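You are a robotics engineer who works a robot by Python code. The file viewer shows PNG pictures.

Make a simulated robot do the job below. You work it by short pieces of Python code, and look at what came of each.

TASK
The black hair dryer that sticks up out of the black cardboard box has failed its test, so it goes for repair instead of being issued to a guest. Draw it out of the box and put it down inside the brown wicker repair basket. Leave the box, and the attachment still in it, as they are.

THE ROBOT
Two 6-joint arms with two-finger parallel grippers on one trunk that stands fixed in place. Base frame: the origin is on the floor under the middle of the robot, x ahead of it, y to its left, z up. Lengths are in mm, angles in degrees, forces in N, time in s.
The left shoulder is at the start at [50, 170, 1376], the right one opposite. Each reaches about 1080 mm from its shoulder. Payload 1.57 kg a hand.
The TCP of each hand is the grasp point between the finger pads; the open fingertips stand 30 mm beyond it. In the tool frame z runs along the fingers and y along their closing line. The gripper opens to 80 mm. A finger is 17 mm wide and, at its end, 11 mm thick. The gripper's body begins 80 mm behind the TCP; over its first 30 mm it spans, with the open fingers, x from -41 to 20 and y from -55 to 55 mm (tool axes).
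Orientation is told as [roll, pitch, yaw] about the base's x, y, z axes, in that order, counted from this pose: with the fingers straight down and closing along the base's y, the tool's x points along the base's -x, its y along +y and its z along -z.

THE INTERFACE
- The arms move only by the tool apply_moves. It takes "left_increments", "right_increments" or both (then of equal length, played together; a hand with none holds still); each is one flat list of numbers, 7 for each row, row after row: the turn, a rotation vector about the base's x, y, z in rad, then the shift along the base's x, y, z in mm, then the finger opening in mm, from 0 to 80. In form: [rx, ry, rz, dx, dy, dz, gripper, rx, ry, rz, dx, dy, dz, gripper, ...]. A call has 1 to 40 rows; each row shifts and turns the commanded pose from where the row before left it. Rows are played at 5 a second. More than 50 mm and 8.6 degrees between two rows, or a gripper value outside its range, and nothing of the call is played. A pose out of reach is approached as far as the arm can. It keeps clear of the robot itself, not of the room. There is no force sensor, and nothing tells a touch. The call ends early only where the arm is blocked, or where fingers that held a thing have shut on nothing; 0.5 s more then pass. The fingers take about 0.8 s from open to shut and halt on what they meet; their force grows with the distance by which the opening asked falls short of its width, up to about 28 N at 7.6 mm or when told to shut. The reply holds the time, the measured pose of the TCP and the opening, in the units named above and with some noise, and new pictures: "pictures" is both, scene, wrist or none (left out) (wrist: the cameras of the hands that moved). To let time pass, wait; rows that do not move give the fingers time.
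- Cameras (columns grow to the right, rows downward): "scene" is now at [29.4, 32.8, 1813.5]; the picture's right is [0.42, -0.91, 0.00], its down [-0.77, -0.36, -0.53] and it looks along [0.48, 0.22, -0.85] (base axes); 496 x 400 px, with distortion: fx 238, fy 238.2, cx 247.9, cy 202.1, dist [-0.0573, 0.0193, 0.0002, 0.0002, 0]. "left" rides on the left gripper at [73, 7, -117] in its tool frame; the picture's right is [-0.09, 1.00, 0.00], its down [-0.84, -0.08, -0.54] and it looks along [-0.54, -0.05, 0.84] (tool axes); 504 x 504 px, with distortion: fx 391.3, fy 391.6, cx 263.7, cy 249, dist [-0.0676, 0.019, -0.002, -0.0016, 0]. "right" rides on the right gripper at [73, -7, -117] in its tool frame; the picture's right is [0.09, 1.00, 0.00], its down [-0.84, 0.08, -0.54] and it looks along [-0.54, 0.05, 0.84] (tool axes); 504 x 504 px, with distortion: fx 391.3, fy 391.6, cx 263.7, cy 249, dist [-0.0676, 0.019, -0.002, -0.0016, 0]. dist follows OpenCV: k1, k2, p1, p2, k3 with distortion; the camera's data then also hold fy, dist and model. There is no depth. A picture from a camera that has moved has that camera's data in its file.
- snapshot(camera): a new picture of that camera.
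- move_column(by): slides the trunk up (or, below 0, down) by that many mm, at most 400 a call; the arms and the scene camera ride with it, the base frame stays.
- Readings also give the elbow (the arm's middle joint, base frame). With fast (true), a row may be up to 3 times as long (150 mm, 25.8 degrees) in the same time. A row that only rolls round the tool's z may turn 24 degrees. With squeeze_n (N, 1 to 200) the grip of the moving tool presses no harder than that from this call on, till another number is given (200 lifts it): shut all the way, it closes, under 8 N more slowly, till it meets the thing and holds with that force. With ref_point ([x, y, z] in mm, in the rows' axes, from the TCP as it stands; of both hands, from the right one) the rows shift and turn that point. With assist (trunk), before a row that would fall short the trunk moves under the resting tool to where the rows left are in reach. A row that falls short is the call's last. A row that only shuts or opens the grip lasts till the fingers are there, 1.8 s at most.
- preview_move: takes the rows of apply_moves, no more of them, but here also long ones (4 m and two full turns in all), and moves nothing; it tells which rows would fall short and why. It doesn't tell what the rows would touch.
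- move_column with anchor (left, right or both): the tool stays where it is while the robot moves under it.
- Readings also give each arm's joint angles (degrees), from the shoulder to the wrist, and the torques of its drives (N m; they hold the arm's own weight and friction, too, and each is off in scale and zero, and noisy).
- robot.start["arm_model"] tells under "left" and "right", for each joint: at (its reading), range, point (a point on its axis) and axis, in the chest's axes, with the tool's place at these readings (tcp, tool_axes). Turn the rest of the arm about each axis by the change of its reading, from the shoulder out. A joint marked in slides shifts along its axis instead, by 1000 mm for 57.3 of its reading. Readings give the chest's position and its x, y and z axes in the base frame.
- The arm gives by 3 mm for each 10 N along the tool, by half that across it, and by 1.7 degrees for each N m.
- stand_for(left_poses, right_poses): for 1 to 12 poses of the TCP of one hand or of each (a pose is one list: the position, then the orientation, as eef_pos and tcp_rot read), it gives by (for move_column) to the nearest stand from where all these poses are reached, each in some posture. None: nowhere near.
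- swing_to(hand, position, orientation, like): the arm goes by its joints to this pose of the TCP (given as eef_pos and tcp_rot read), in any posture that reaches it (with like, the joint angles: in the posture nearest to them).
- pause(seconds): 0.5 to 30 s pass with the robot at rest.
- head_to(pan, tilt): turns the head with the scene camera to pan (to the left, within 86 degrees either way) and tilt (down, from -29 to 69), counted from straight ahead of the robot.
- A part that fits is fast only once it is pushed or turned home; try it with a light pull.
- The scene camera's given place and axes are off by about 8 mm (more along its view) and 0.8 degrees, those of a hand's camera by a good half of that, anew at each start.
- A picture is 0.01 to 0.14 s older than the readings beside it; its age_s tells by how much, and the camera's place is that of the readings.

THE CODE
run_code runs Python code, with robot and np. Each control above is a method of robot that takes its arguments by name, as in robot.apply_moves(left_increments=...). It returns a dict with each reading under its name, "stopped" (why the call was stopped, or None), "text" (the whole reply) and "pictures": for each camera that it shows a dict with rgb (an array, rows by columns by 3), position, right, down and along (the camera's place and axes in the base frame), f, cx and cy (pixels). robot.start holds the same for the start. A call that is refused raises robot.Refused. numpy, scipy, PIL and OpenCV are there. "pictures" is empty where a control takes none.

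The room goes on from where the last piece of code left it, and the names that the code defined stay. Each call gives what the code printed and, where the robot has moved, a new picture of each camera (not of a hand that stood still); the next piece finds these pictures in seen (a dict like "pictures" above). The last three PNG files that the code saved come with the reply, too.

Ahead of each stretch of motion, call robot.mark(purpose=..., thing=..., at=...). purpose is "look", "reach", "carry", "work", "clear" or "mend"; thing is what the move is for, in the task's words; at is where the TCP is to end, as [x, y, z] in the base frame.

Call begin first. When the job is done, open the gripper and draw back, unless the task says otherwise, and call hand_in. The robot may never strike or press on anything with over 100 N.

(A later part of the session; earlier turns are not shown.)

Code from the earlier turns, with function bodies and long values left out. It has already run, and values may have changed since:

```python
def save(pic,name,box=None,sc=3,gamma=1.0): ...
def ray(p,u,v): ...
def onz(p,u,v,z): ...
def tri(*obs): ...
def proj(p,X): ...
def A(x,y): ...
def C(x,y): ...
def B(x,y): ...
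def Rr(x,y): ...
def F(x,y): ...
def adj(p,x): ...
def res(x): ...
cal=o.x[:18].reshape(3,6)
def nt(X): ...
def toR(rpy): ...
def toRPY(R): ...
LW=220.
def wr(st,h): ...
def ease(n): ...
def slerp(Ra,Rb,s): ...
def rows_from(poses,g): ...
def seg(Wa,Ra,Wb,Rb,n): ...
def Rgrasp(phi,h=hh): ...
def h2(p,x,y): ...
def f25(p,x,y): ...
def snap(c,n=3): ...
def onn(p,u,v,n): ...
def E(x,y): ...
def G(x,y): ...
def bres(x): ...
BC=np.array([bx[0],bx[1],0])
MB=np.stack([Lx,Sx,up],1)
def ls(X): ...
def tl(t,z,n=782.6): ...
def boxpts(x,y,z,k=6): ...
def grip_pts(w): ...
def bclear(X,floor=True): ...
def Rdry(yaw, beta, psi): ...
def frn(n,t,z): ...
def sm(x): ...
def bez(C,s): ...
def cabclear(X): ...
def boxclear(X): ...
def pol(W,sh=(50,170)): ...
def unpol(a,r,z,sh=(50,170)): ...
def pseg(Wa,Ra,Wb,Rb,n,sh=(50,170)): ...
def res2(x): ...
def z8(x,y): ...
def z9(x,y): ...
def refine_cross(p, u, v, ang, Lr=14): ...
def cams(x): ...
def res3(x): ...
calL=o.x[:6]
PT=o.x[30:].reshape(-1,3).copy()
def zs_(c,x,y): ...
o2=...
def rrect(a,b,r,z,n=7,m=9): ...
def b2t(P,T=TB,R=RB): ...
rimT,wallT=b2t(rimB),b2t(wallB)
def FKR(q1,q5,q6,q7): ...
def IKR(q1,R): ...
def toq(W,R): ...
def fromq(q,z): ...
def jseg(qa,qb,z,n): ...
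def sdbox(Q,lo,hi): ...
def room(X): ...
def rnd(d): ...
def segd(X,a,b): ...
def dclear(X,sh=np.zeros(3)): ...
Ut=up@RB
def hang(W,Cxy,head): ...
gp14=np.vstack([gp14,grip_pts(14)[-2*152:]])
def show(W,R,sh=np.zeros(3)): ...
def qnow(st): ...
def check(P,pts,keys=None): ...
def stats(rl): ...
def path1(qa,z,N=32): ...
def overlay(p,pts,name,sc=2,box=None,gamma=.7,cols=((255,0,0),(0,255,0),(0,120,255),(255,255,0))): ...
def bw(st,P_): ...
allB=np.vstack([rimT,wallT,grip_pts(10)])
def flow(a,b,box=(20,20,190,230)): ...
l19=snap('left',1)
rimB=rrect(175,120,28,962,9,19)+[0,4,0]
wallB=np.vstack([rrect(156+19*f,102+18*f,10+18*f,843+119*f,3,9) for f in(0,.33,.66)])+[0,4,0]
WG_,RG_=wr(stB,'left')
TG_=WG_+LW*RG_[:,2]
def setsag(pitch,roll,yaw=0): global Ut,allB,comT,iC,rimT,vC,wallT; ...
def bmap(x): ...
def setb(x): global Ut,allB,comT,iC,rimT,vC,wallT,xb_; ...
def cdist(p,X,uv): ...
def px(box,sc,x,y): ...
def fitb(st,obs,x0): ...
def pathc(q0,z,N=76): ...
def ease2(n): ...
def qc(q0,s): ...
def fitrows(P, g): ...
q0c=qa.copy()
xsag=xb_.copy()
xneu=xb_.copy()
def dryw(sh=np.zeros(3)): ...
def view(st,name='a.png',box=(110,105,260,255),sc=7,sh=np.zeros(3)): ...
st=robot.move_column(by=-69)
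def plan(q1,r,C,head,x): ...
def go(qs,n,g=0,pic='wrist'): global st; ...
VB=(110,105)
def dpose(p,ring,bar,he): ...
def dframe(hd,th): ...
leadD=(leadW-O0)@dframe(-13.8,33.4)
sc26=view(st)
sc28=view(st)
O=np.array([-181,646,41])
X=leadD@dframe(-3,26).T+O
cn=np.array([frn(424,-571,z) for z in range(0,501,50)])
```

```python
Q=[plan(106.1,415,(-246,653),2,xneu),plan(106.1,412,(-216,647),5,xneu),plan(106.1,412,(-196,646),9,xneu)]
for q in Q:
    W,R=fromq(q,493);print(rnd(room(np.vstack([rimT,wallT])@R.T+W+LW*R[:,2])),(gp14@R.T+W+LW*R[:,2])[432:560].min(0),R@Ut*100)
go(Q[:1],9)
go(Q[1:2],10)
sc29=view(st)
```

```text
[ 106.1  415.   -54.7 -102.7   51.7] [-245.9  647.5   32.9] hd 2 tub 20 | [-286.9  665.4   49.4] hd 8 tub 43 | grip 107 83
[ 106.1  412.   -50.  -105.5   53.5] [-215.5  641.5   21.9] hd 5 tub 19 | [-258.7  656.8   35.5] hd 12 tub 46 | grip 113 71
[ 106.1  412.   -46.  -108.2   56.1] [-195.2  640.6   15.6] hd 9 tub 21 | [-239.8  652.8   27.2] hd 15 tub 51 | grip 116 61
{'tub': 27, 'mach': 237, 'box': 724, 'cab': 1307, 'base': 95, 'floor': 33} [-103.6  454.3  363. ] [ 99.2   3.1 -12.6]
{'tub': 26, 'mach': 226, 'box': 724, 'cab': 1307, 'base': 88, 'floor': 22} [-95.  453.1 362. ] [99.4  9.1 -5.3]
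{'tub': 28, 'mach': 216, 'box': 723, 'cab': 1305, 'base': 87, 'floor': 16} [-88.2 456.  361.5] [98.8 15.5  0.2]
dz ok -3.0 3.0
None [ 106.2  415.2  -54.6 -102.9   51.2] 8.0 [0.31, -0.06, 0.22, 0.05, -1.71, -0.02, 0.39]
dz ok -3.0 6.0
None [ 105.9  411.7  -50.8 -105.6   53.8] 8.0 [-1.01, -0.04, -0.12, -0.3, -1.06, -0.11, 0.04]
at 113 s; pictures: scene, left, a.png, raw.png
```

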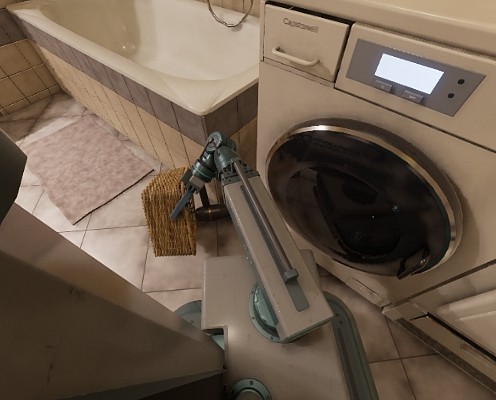

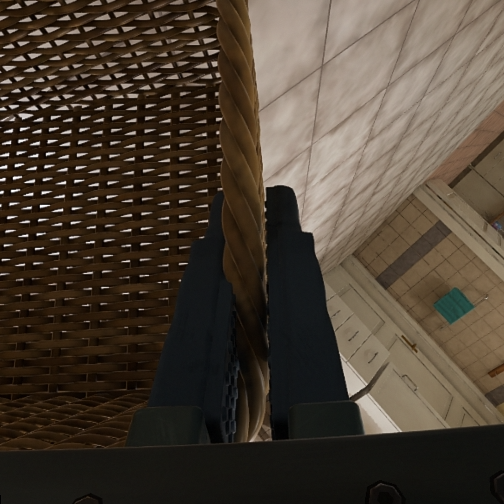

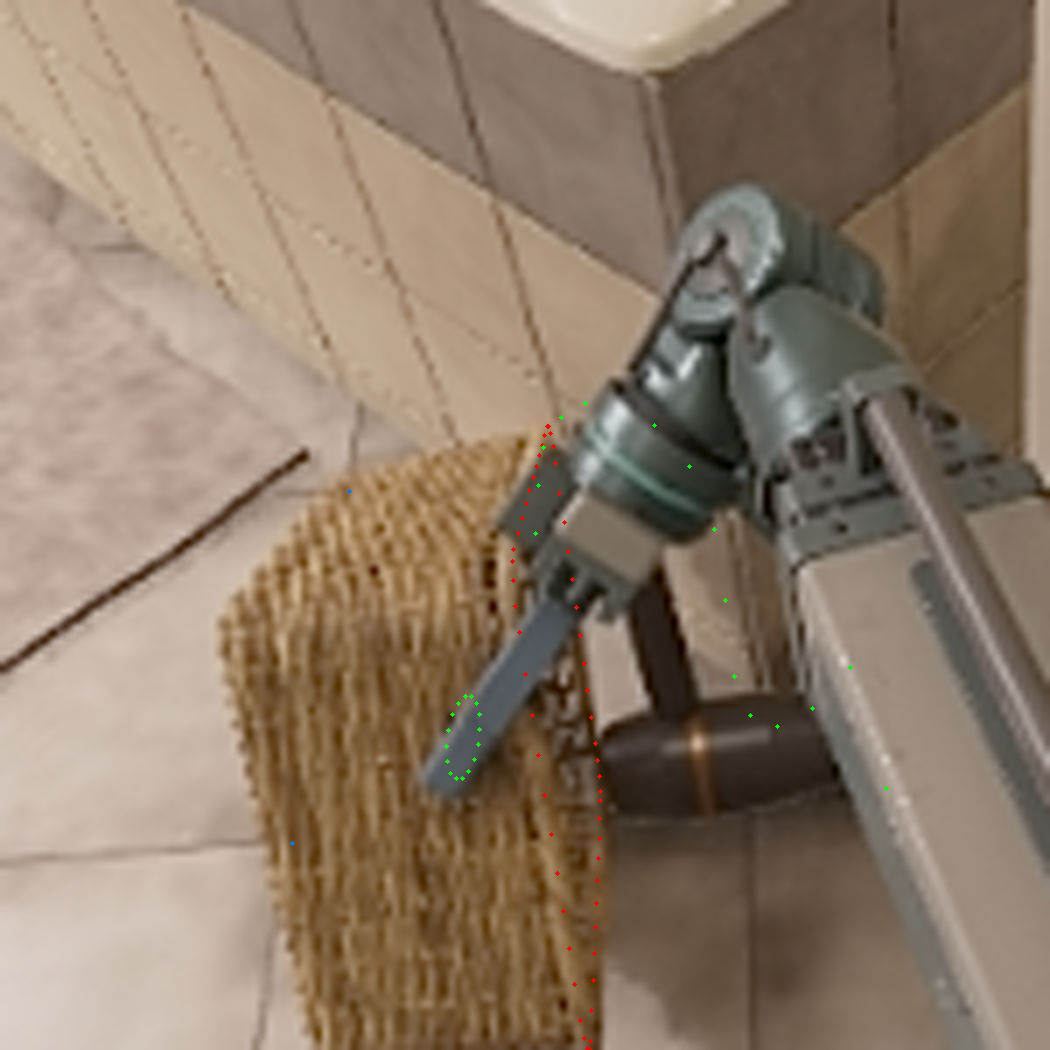

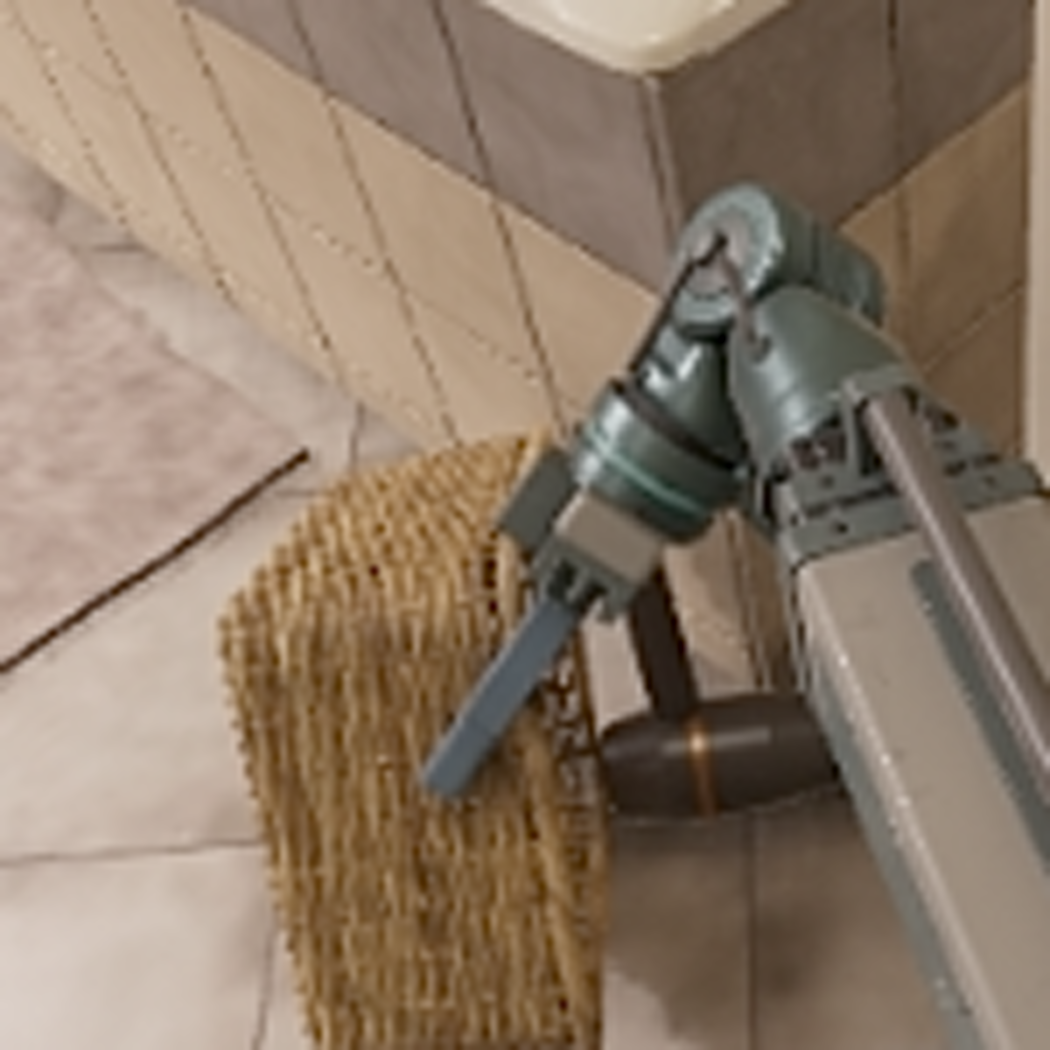

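```python
st=robot.move_column(by=10)
go([plan(106.1,412,(-190,646),8,xneu)],12)
sc30=view(st)
```

```text
[ 106.1  412.   -45.8 -107.9   55.3] [-189.2  640.6   14.1] hd 8 tub 16 | [-233.9  653.4   25.1] hd 15 tub 46 | grip 115 61
dz ok -3.0 6.0
None [ 105.8  412.4  -46.3 -108.2   55.6] 8.0 [-0.21, -0.05, -0.01, -0.55, -0.79, -0.06, 0.08]
at 117 s; pictures: scene, right, left, a.png, raw.png
```

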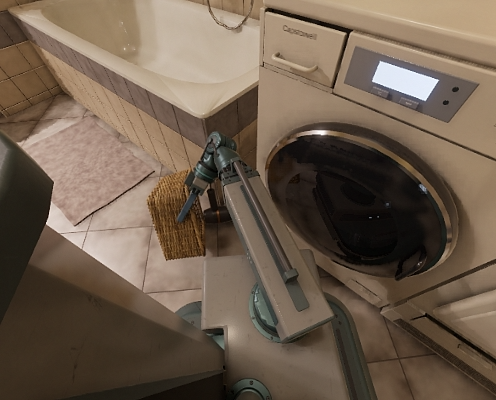

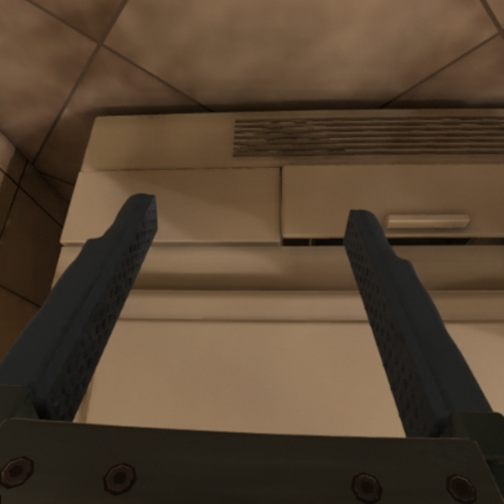

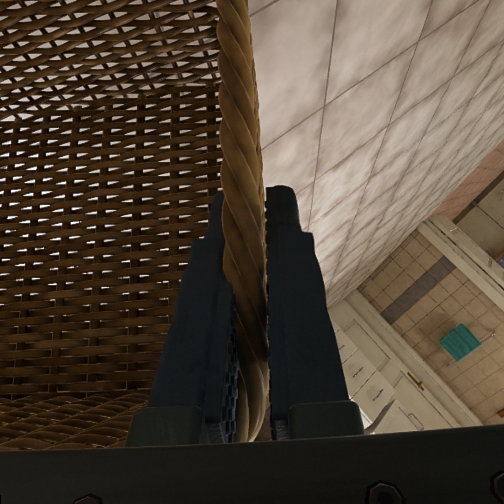

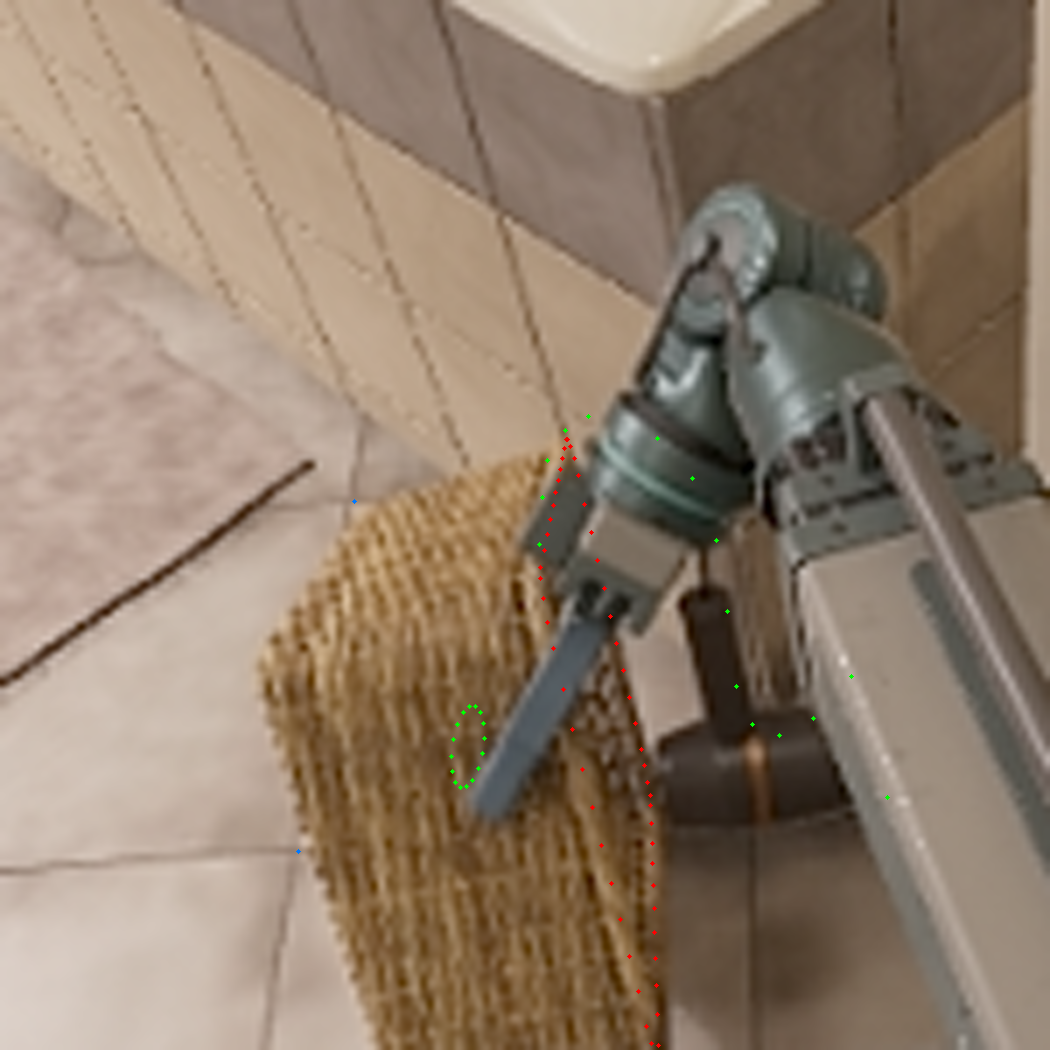

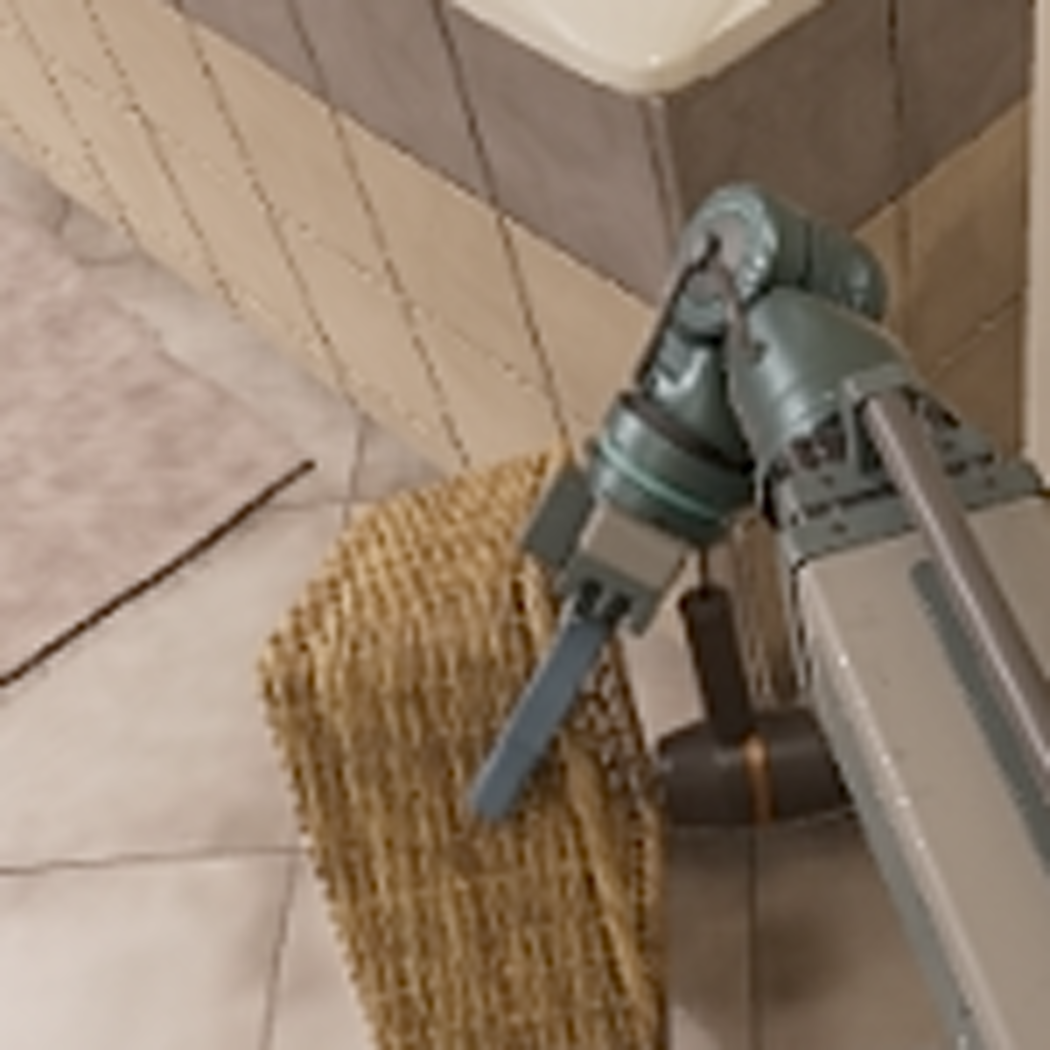

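```python
dpose(sc30,(760,771),(860,757),(702,603))
go([plan(106.1,414,(-212,646),7,xneu)],9)
go([plan(106.1,490,(-295,655),4,xneu)],9)
sc31=view(st)
```

```text
O [-130.4  637.    41. ] [ 358.2 -542.6   41. ] heading 3.8 lean 14.2 b -4.1 dome [-182.3  633.5   41. ] HE [-136.8  671.2  177.7] [ 377.9 -571.3  177.7]
[ 106.1  414.   -48.8 -106.9   54.7] [-211.3  640.6   19.9] hd 7 tub 22 | [-255.1  654.4   32.9] hd 13 tub 50 | grip 113 68
dz ok -6.0 1.5
None [ 106.3  412.9  -48.1 -106.5   54.5] 8.0 [0.27, -0.04, 0.34, 0.17, -1.52, -0.05, 0.41]
[ 106.1  490.   -60.8 -108.7   48. ] [-295.   655.    37.7] hd 4 tub 36 | [-335.7  667.3   54.5] hd 10 tub 58 | grip 57 103
dz ok -1.5 3.0
None [ 106.1  490.9  -60.8 -108.6   48.2] 8.0 [0.08, -0.03, -0.05, -0.21, -1.8, -0.09, 0.39]
at 121 s; pictures: scene, left, a.png, raw.png
```

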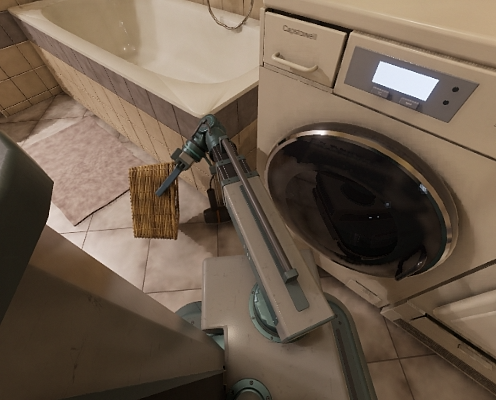

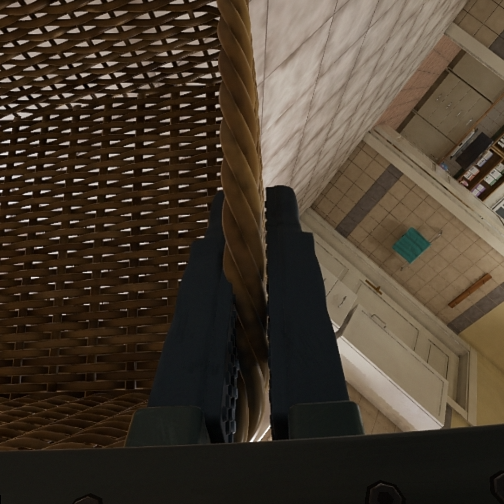

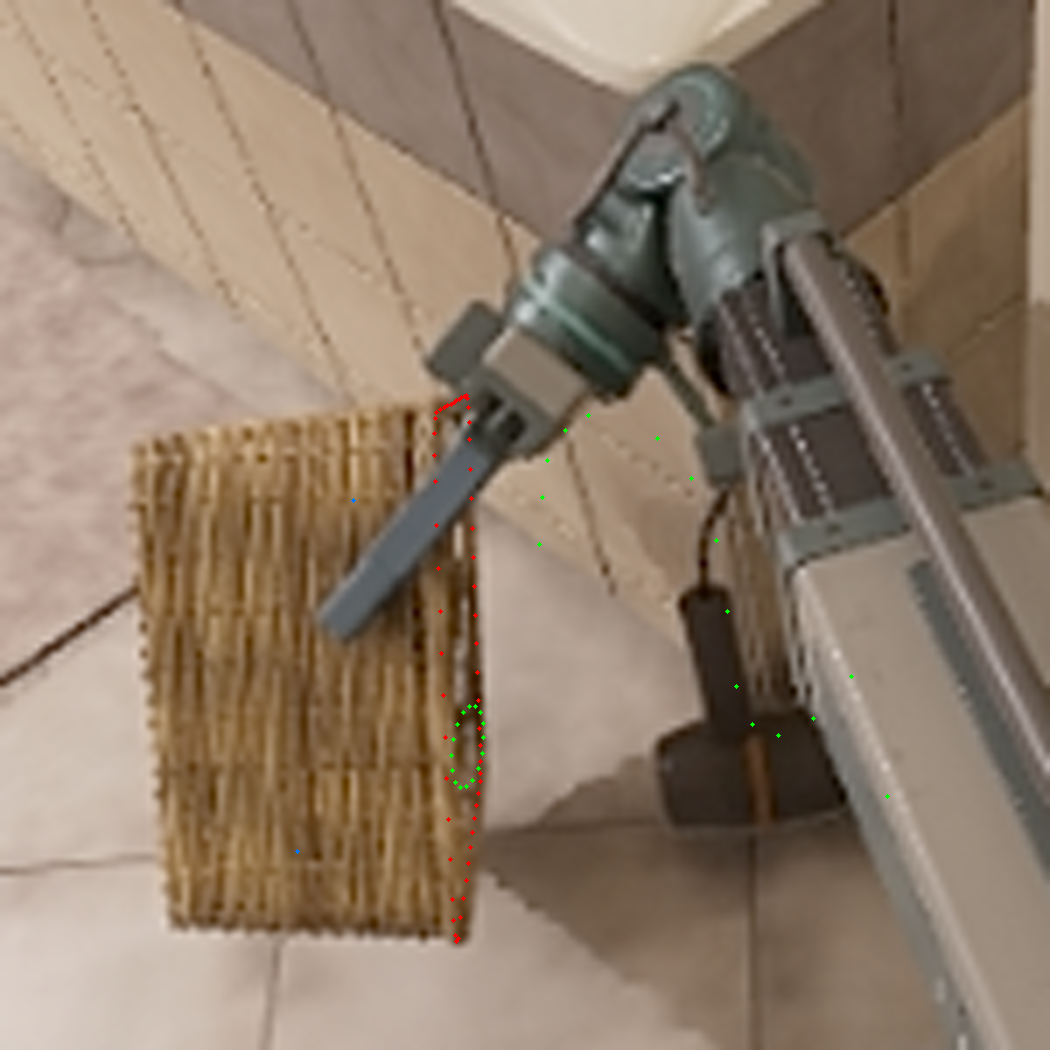

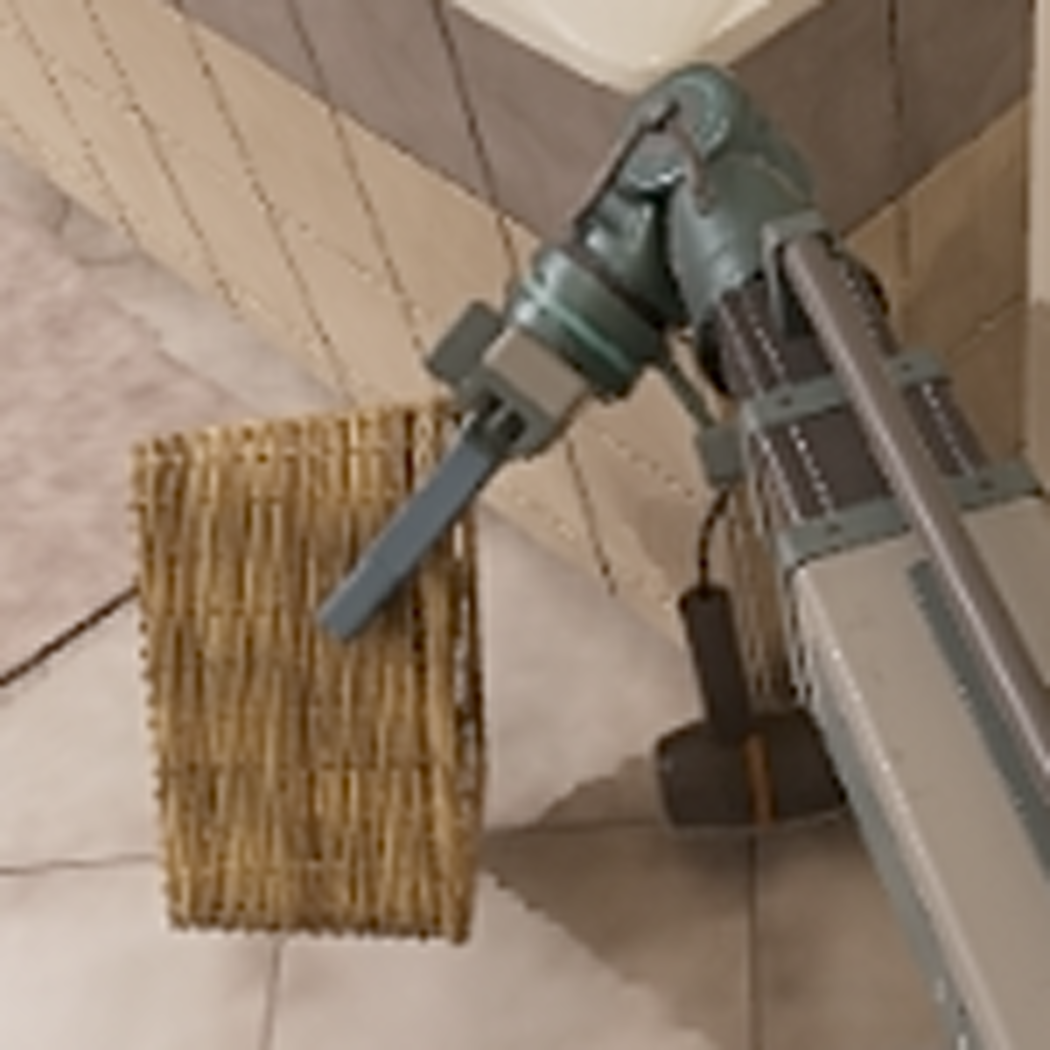

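```python
robot.mark(purpose='mend',thing='brown wicker repair basket',at=[float(v) for v in TG_])
O=np.array([-130.4,637,41]);Xp=leadD@dframe(4,15).T+O
vs=[]
for by,nm in((300,'a'),(300,'b')):
    st=robot.move_column(by=by);print(st['stopped'],st['left_width'])
    p=snap('scene',8);pB=adj(adj(p,cal[0]),o2.x);vs.append(pB)
    c=proj(pB,[[-80,670,180]])[0].round().astype(int);bb=(c[0]-40,c[1]-40,c[0]+40,c[1]+40);print(bb)
    overlay(pB,[Xp],nm+'.png',12,bb)
```

```text
None 8.0
(np.int64(189), np.int64(185), np.int64(269), np.int64(265))
None 8.0
(np.int64(192), np.int64(209), np.int64(272), np.int64(289))
at 129 s; pictures: scene, right, left, a.png, b.png
```

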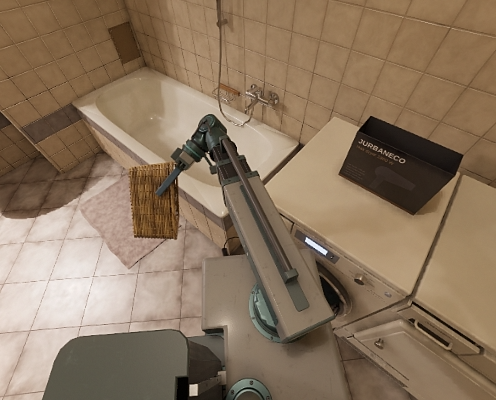

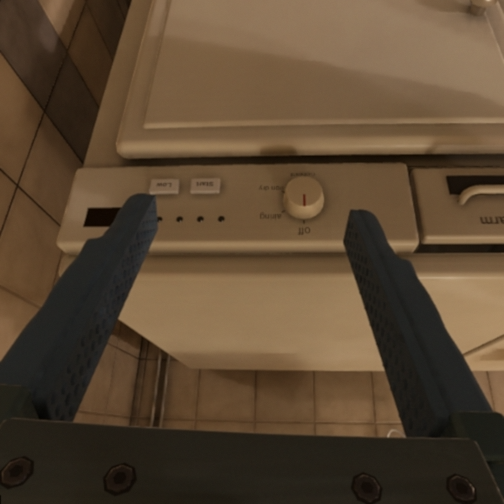

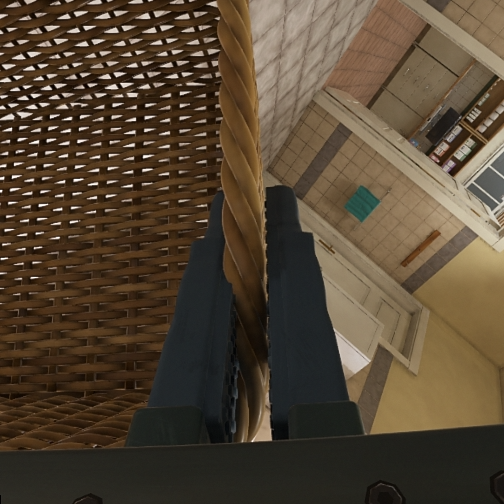

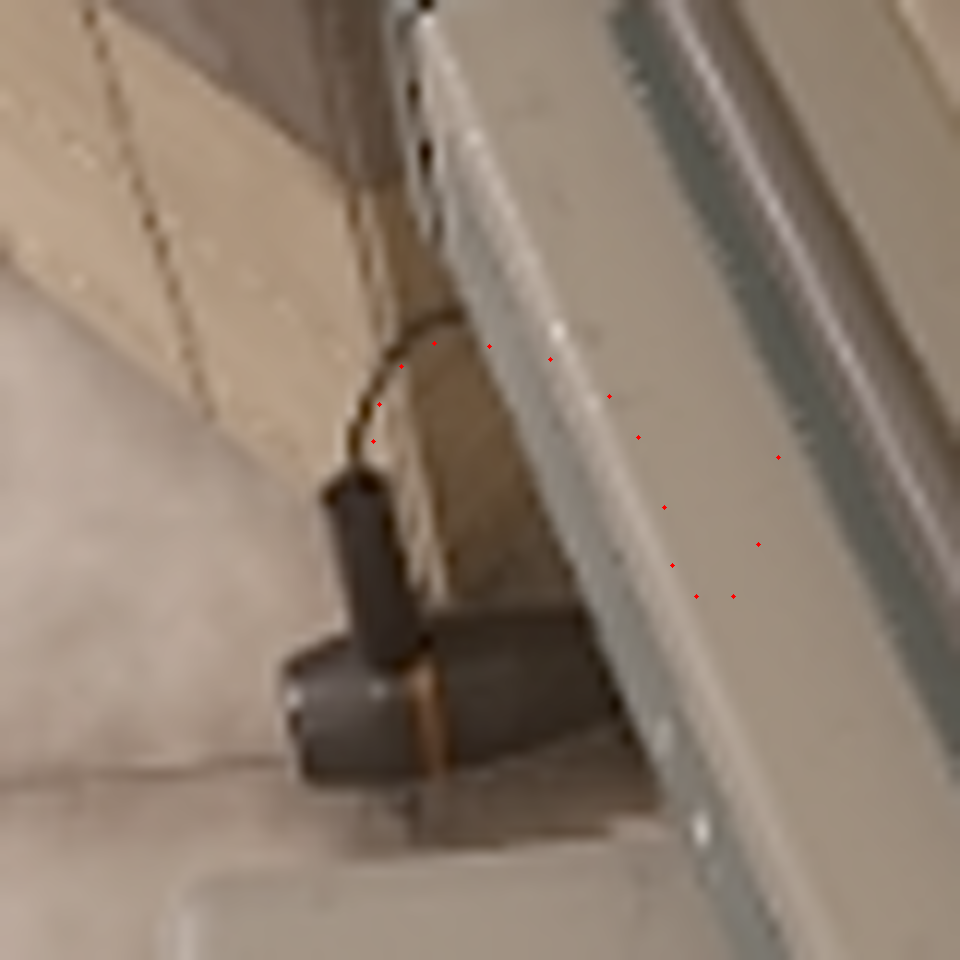

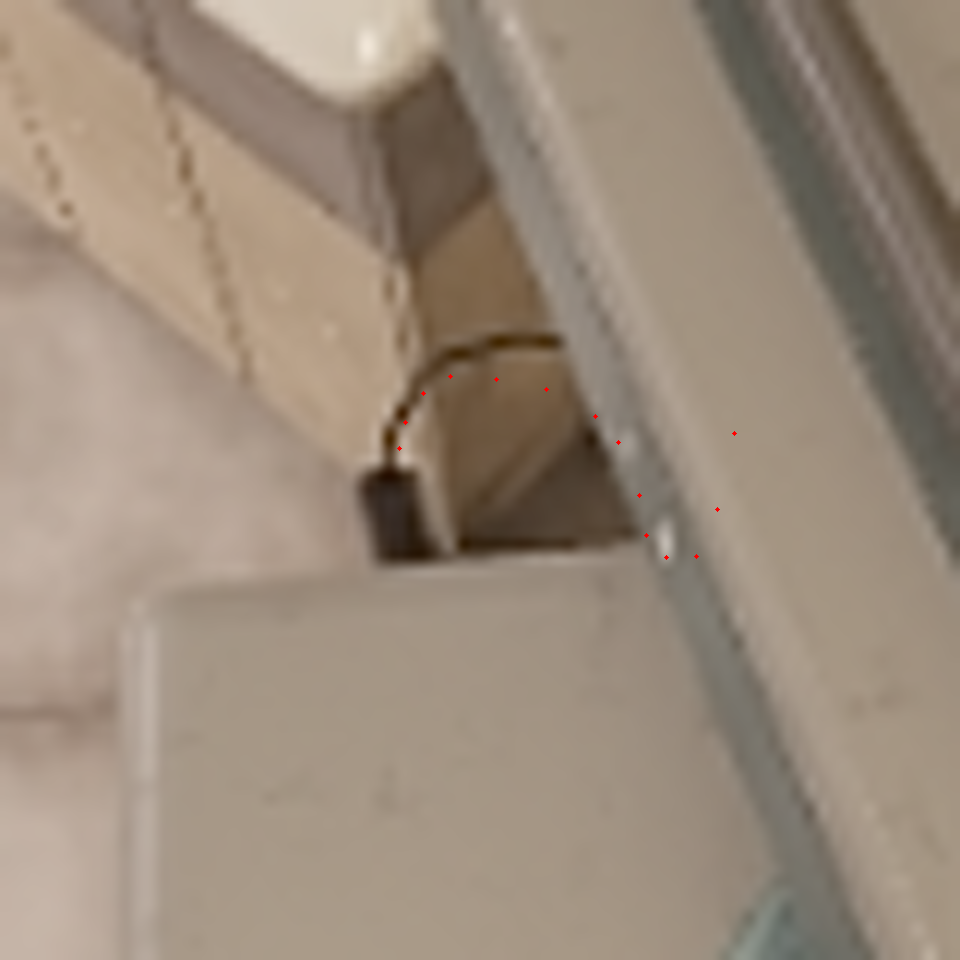

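```python
st=robot.move_column(by=348)
qa,z=qnow(st);print(qa,z)
P=[fromq(qc(q0c,max(.6,1-.4*s))+(qa-qc(q0c,1))*(1-s),z) for s in np.clip(ease2(40),0,1)]
setb(xsag);ck=check(P,allB);print(ck);assert min(ck.values())>25
st=robot.apply_moves(left_increments=fitrows(P,0),pictures='both');print(st['stopped'],st['left_width'],qnow(st))
l32=snap('left',6);l32A=adj(l32,calL)
c=proj(l32A,[[-60,670,150]])[0].round().astype(int);b32=(c[0]-50,max(0,c[1]-50),c[0]+50,c[1]+50)
overlay(l32A,[Xp],'a.png',10,b32)
p=snap('scene',8);sc32=adj(adj(p,cal[0]),o2.x)
c=proj(sc32,[[-80,670,180]])[0].round().astype(int);bb=(c[0]-40,c[1]-40,c[0]+40,c[1]+40);overlay(sc32,[Xp],'b.png',10,bb)
```

```text
[ 106.   492.4  -61.1 -108.9   48. ] 1451.7455634634807
{'tub': 495, 'mach': 218, 'box': 137, 'cab': 494, 'base': 268, 'floor': 999}
dz ok -1.5 1.5
None 7.6 (array([ 81.3, 420.4,   0.3, -77.2,  80.3]), np.float64(1450.9116988382007))
at 142 s; pictures: scene, right, left, a.png, b.png
```

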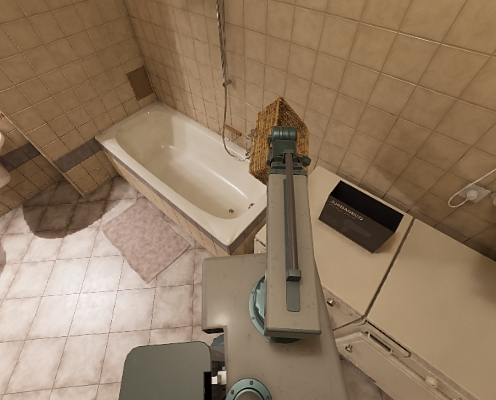

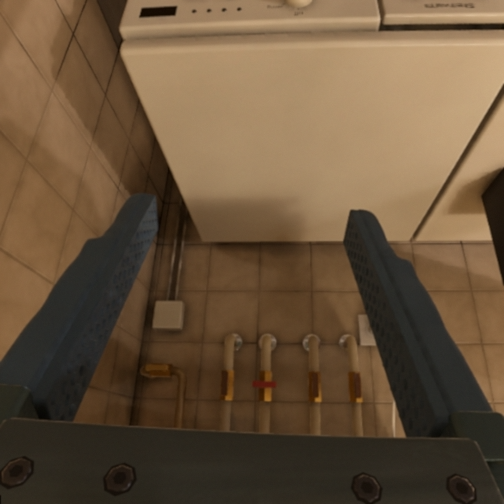

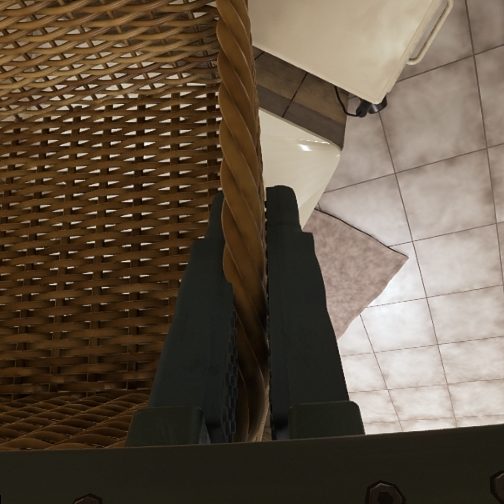

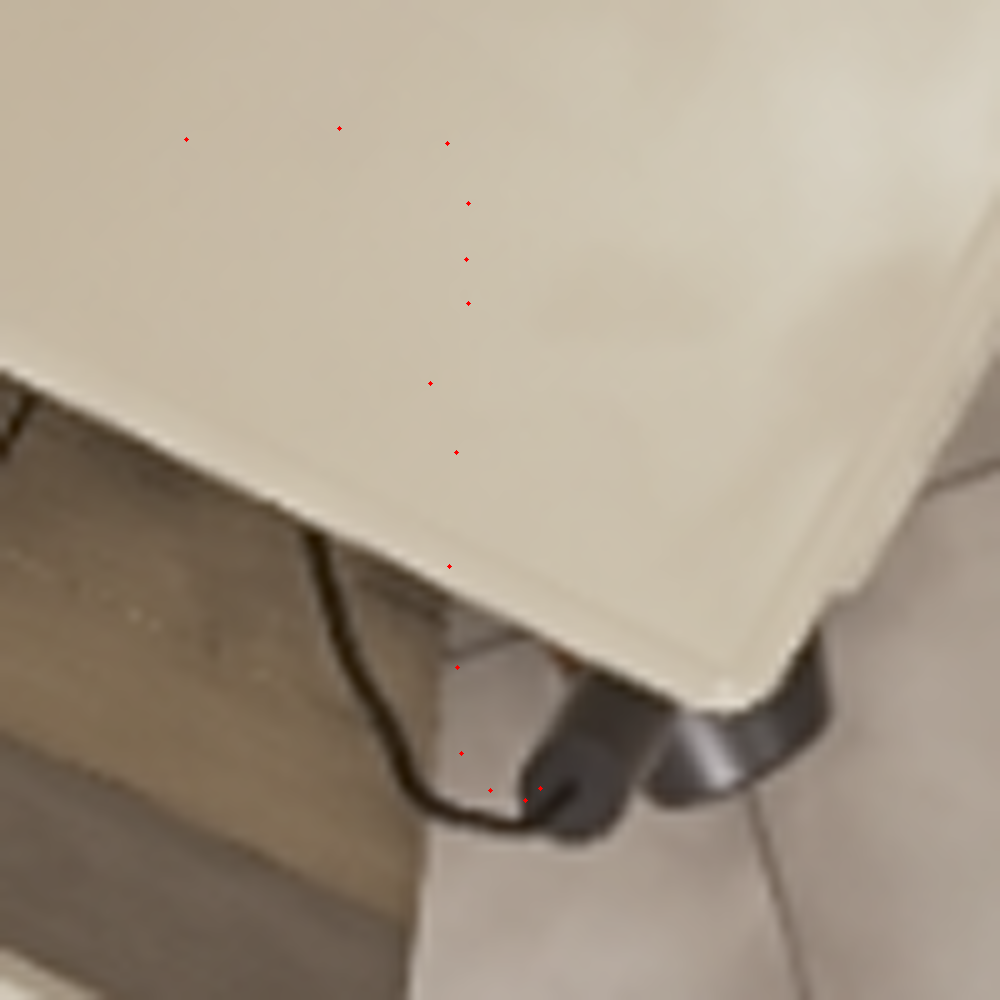

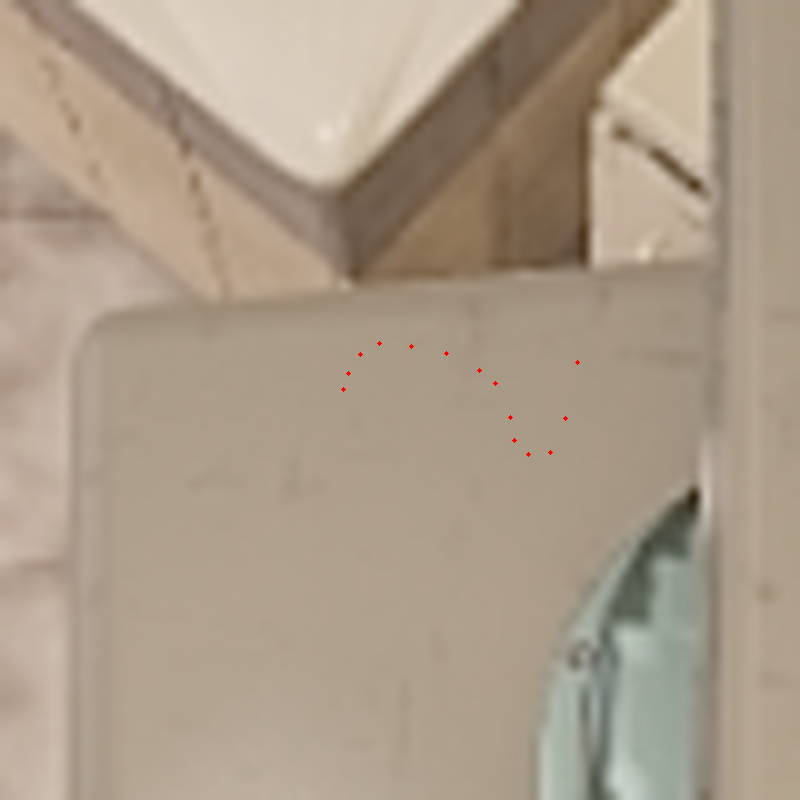

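```python
def dens(c,k=15): c=np.array(c,float);return np.vstack([np.linspace(a,b,k,endpoint=False) for a,b in zip(c[:-1],c[1:])]+[c[-1:]])
print('HE',tri((l32A,*px(b32,10,572,790)),(vs[0],*px((189,185),12,353,495)),(vs[1],*px((192,209),12,388,487)),(sc31,*px(VB,7,702,600))))
cl=dens([(572,790),(535,823),(480,820),(435,808),(408,775),(380,720),(345,655),(325,585),(315,535)])
for q in[(392,430),(415,385),(445,358),(480,345),(520,340),(560,342)]:
    X,e=min([tri((vs[1],*px((192,209),12,*q)),(l32A,*px(b32,10,*p))) for p in cl],key=lambda c:c[1][0])
    print(X,nt(X),e,round(min(np.linalg.norm(X-unpol(a,r,493.5)) for r in range(400,511,10) for a in(101,104,107))))
print('tile',onz(l32A,*px(b32,10,750,790),0),(proj(l32A,[[-124.5,629,0],PT[0]])),)
```

```text
HE (array([-135.1,  671.9,  178.8]), [1.1, 1.0, 2.9, 1.4])
[-125.1  677.8  234. ] [ 390.8 -567.7  234. ] [0.0, 0.0] 262
[-109.1  673.3  292.6] [ 398.9 -553.2  292.6] [0.0, 0.0] 202
[-95.9 707.4 249. ] [ 432.4 -568.   249. ] [0.0, 0.0] 249
[-78.  708.8 257.7] [ 446.  -556.3  257.7] [0.2, 0.2] 240
[-57.8 712.9 250.7] [ 463.2 -545.   250.7] [0.0, 0.0] 247
[-38.1 712.3 246.1] [ 476.7 -530.6  246.1] [0.2, 0.2] 251
tile [-204.5  632.8    0. ] [[373.1  87.4]
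 [395.1 171.1]]
at 142 s; pictures: none, as the robot has not moved
```

```python
st=robot.head_to(pan=15,tilt=50)
qa,z=qnow(st)
P=[fromq(qc(q0c,max(0,.6-.6*s))+(qa-qc(q0c,.6))*(1-s),z) for s in np.clip(ease2(40),0,1)]
ck=check(P,allB);print(ck);assert min(ck.values())>25
st=robot.apply_moves(left_increments=fitrows(P,0),pictures='wrist');print(st['stopped'],st['left_width'],qnow(st));l33=st['pictures']['left']
assert not st['stopped']
st=robot.move_column(by=-305);print(st['stopped'],st['left_width'],st['left_eef_pos'])
qa,z=qnow(st);qG=toq(WG_,RG_);print(check(jseg(qa,qG,z,12),allB))
go([qG],13)
p=snap('scene',3);overlay(adj(p,cal[0]),[bw(st,rimT)[::2],wallB[:48]@MB.T+BC],'a.png',7,(220,80,360,210))
save(np.hstack([l19['rgb'],l33['rgb']]),'b.png',None,1,.7)
```

```text
{'tub': 587, 'mach': 221, 'box': 40, 'cab': 32, 'base': 427, 'floor': 1064}
dz ok -3.0 1.5
None 9.1 (array([  7.9, 437.7,  43.4, -61.4, 106.2]), np.float64(1451.9905064066186))
None 9.8 [607.6, 111.5, 1006.1]
{'tub': 955, 'mach': 37, 'box': 186, 'cab': 237, 'base': 530, 'floor': 880}
dz ok -3.0 3.0
None [  0.2 571.3  44.  -62.1 106.6] 9.9 [-0.47, -0.05, 0.03, -0.11, 0.88, 1.21, -0.47]
at 160 s; pictures: scene, right, left, a.png, b.png
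```

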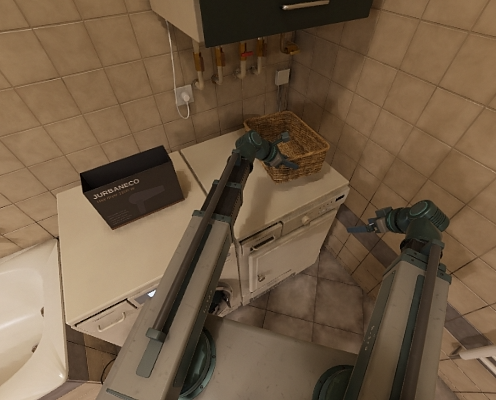

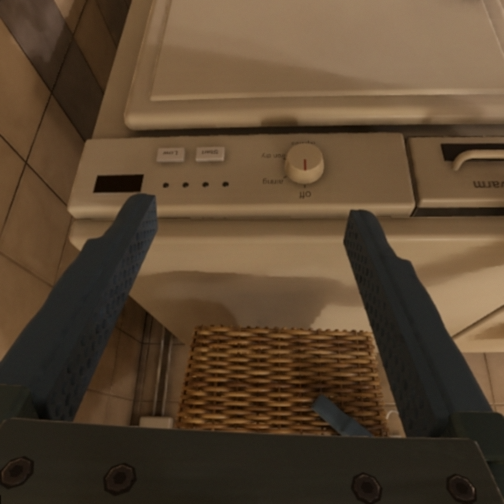

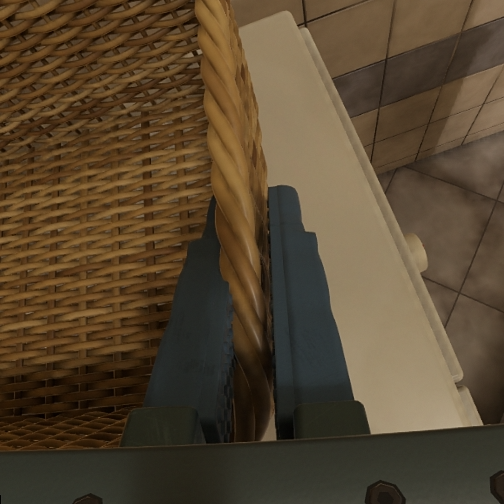

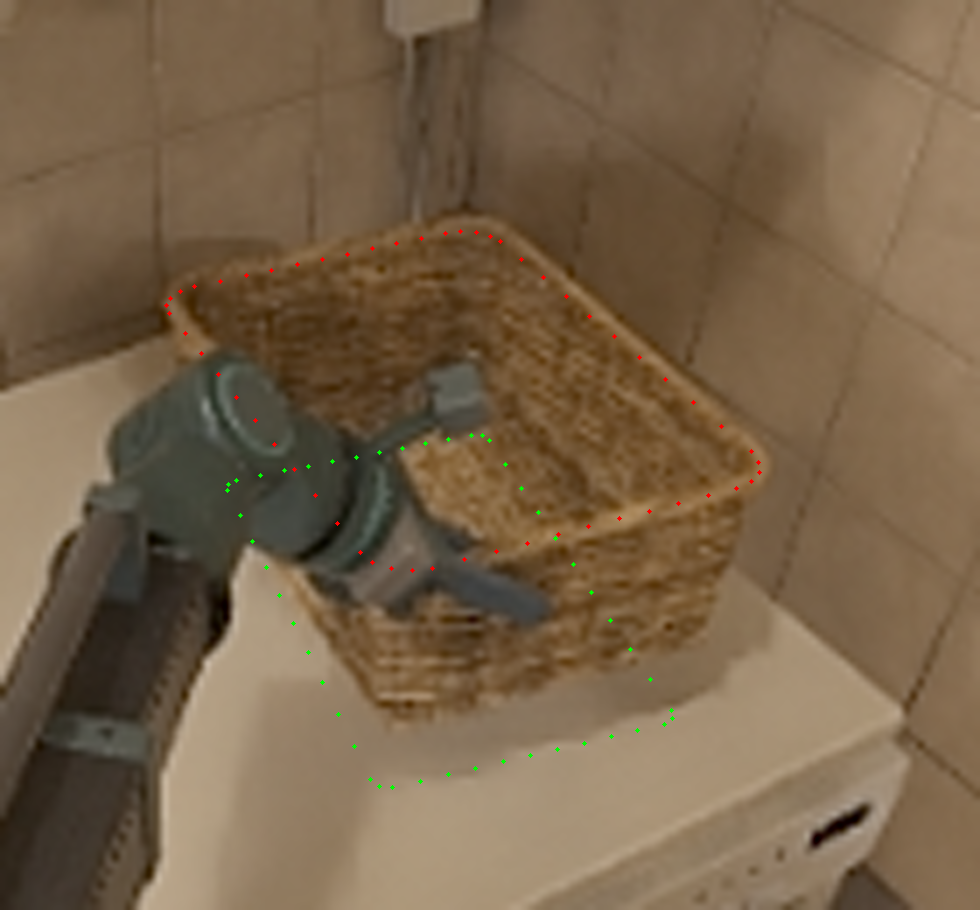

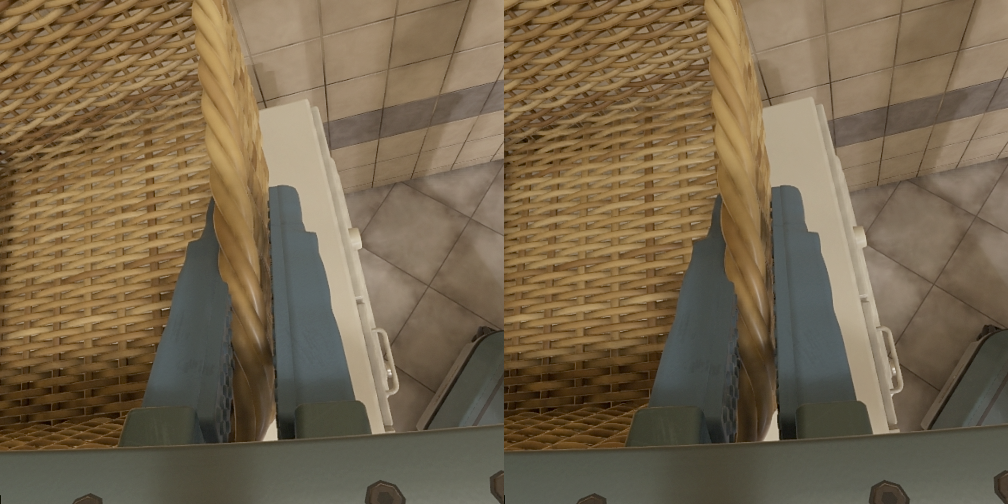

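```python
st=robot.move_column(by=float(937.5-st['left_eef_pos'][2]));print(st['stopped'],st['left_eef_pos'],st['left_joint torques'])
st=robot.apply_moves(left_increments=[0,0,0,0,0,0,42],pictures='wrist');l34=st['pictures']['left']
st=robot.move_column(by=85);print(st['text'])
l35=snap('left',1);p=snap('scene',3)
overlay(adj(l35,calL),[rimB@MB.T+BC],'a.png',1.5)
overlay(adj(p,cal[0]),[(rimB@MB.T+BC)[::2]],'b.png',6,(220,90,360,220))
```

```text
None [723.1, 37.0, 938.3] [-0.73, -0.03, 0.14, -0.02, 0.84, 0.78, -0.27]
clock: 163.4
left_eef_pos: [725.5, 36.8, 1022.1]
left_tcp_rot: [-11.2, 49.7, 112.8]
left_width: 42.2
left_joint angles: [0.2, 0.0, 4.9, 4.9, 44.0, -62.1, 106.4]
left_joint torques: [0.15, -0.05, -0.26, -0.34, 0.7, 0.37, -0.03]
left_elbow: [518.4, 168.8, 1165.4]
right_eef_pos: [542.0, -234.5, 977.0]
right_tcp_rot: [1.2, -32.0, 37.1]
right_width: 80.2
right_joint angles: [19.0, 0.0, 0.2, 1.1, 28.0, -73.8, -60.5]
right_joint torques: [0.31, 0.07, -0.38, -0.38, 0.52, 0.32, -0.02]
right_elbow: [358.2, -272.8, 1165.7]
trunk travel left (down, up): [-669.0, 301.0]
chest position: [0.8, -0.2, 1163.5]
chest axes: [[1.0, 0.0, -0.0011], [0.0, 1.0, 0.0002], [0.0011, -0.0002, 1.0]]
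head pan, tilt: [15.0, 50.0]
at 163 s; pictures: scene, right, left, a.png, b.png
```

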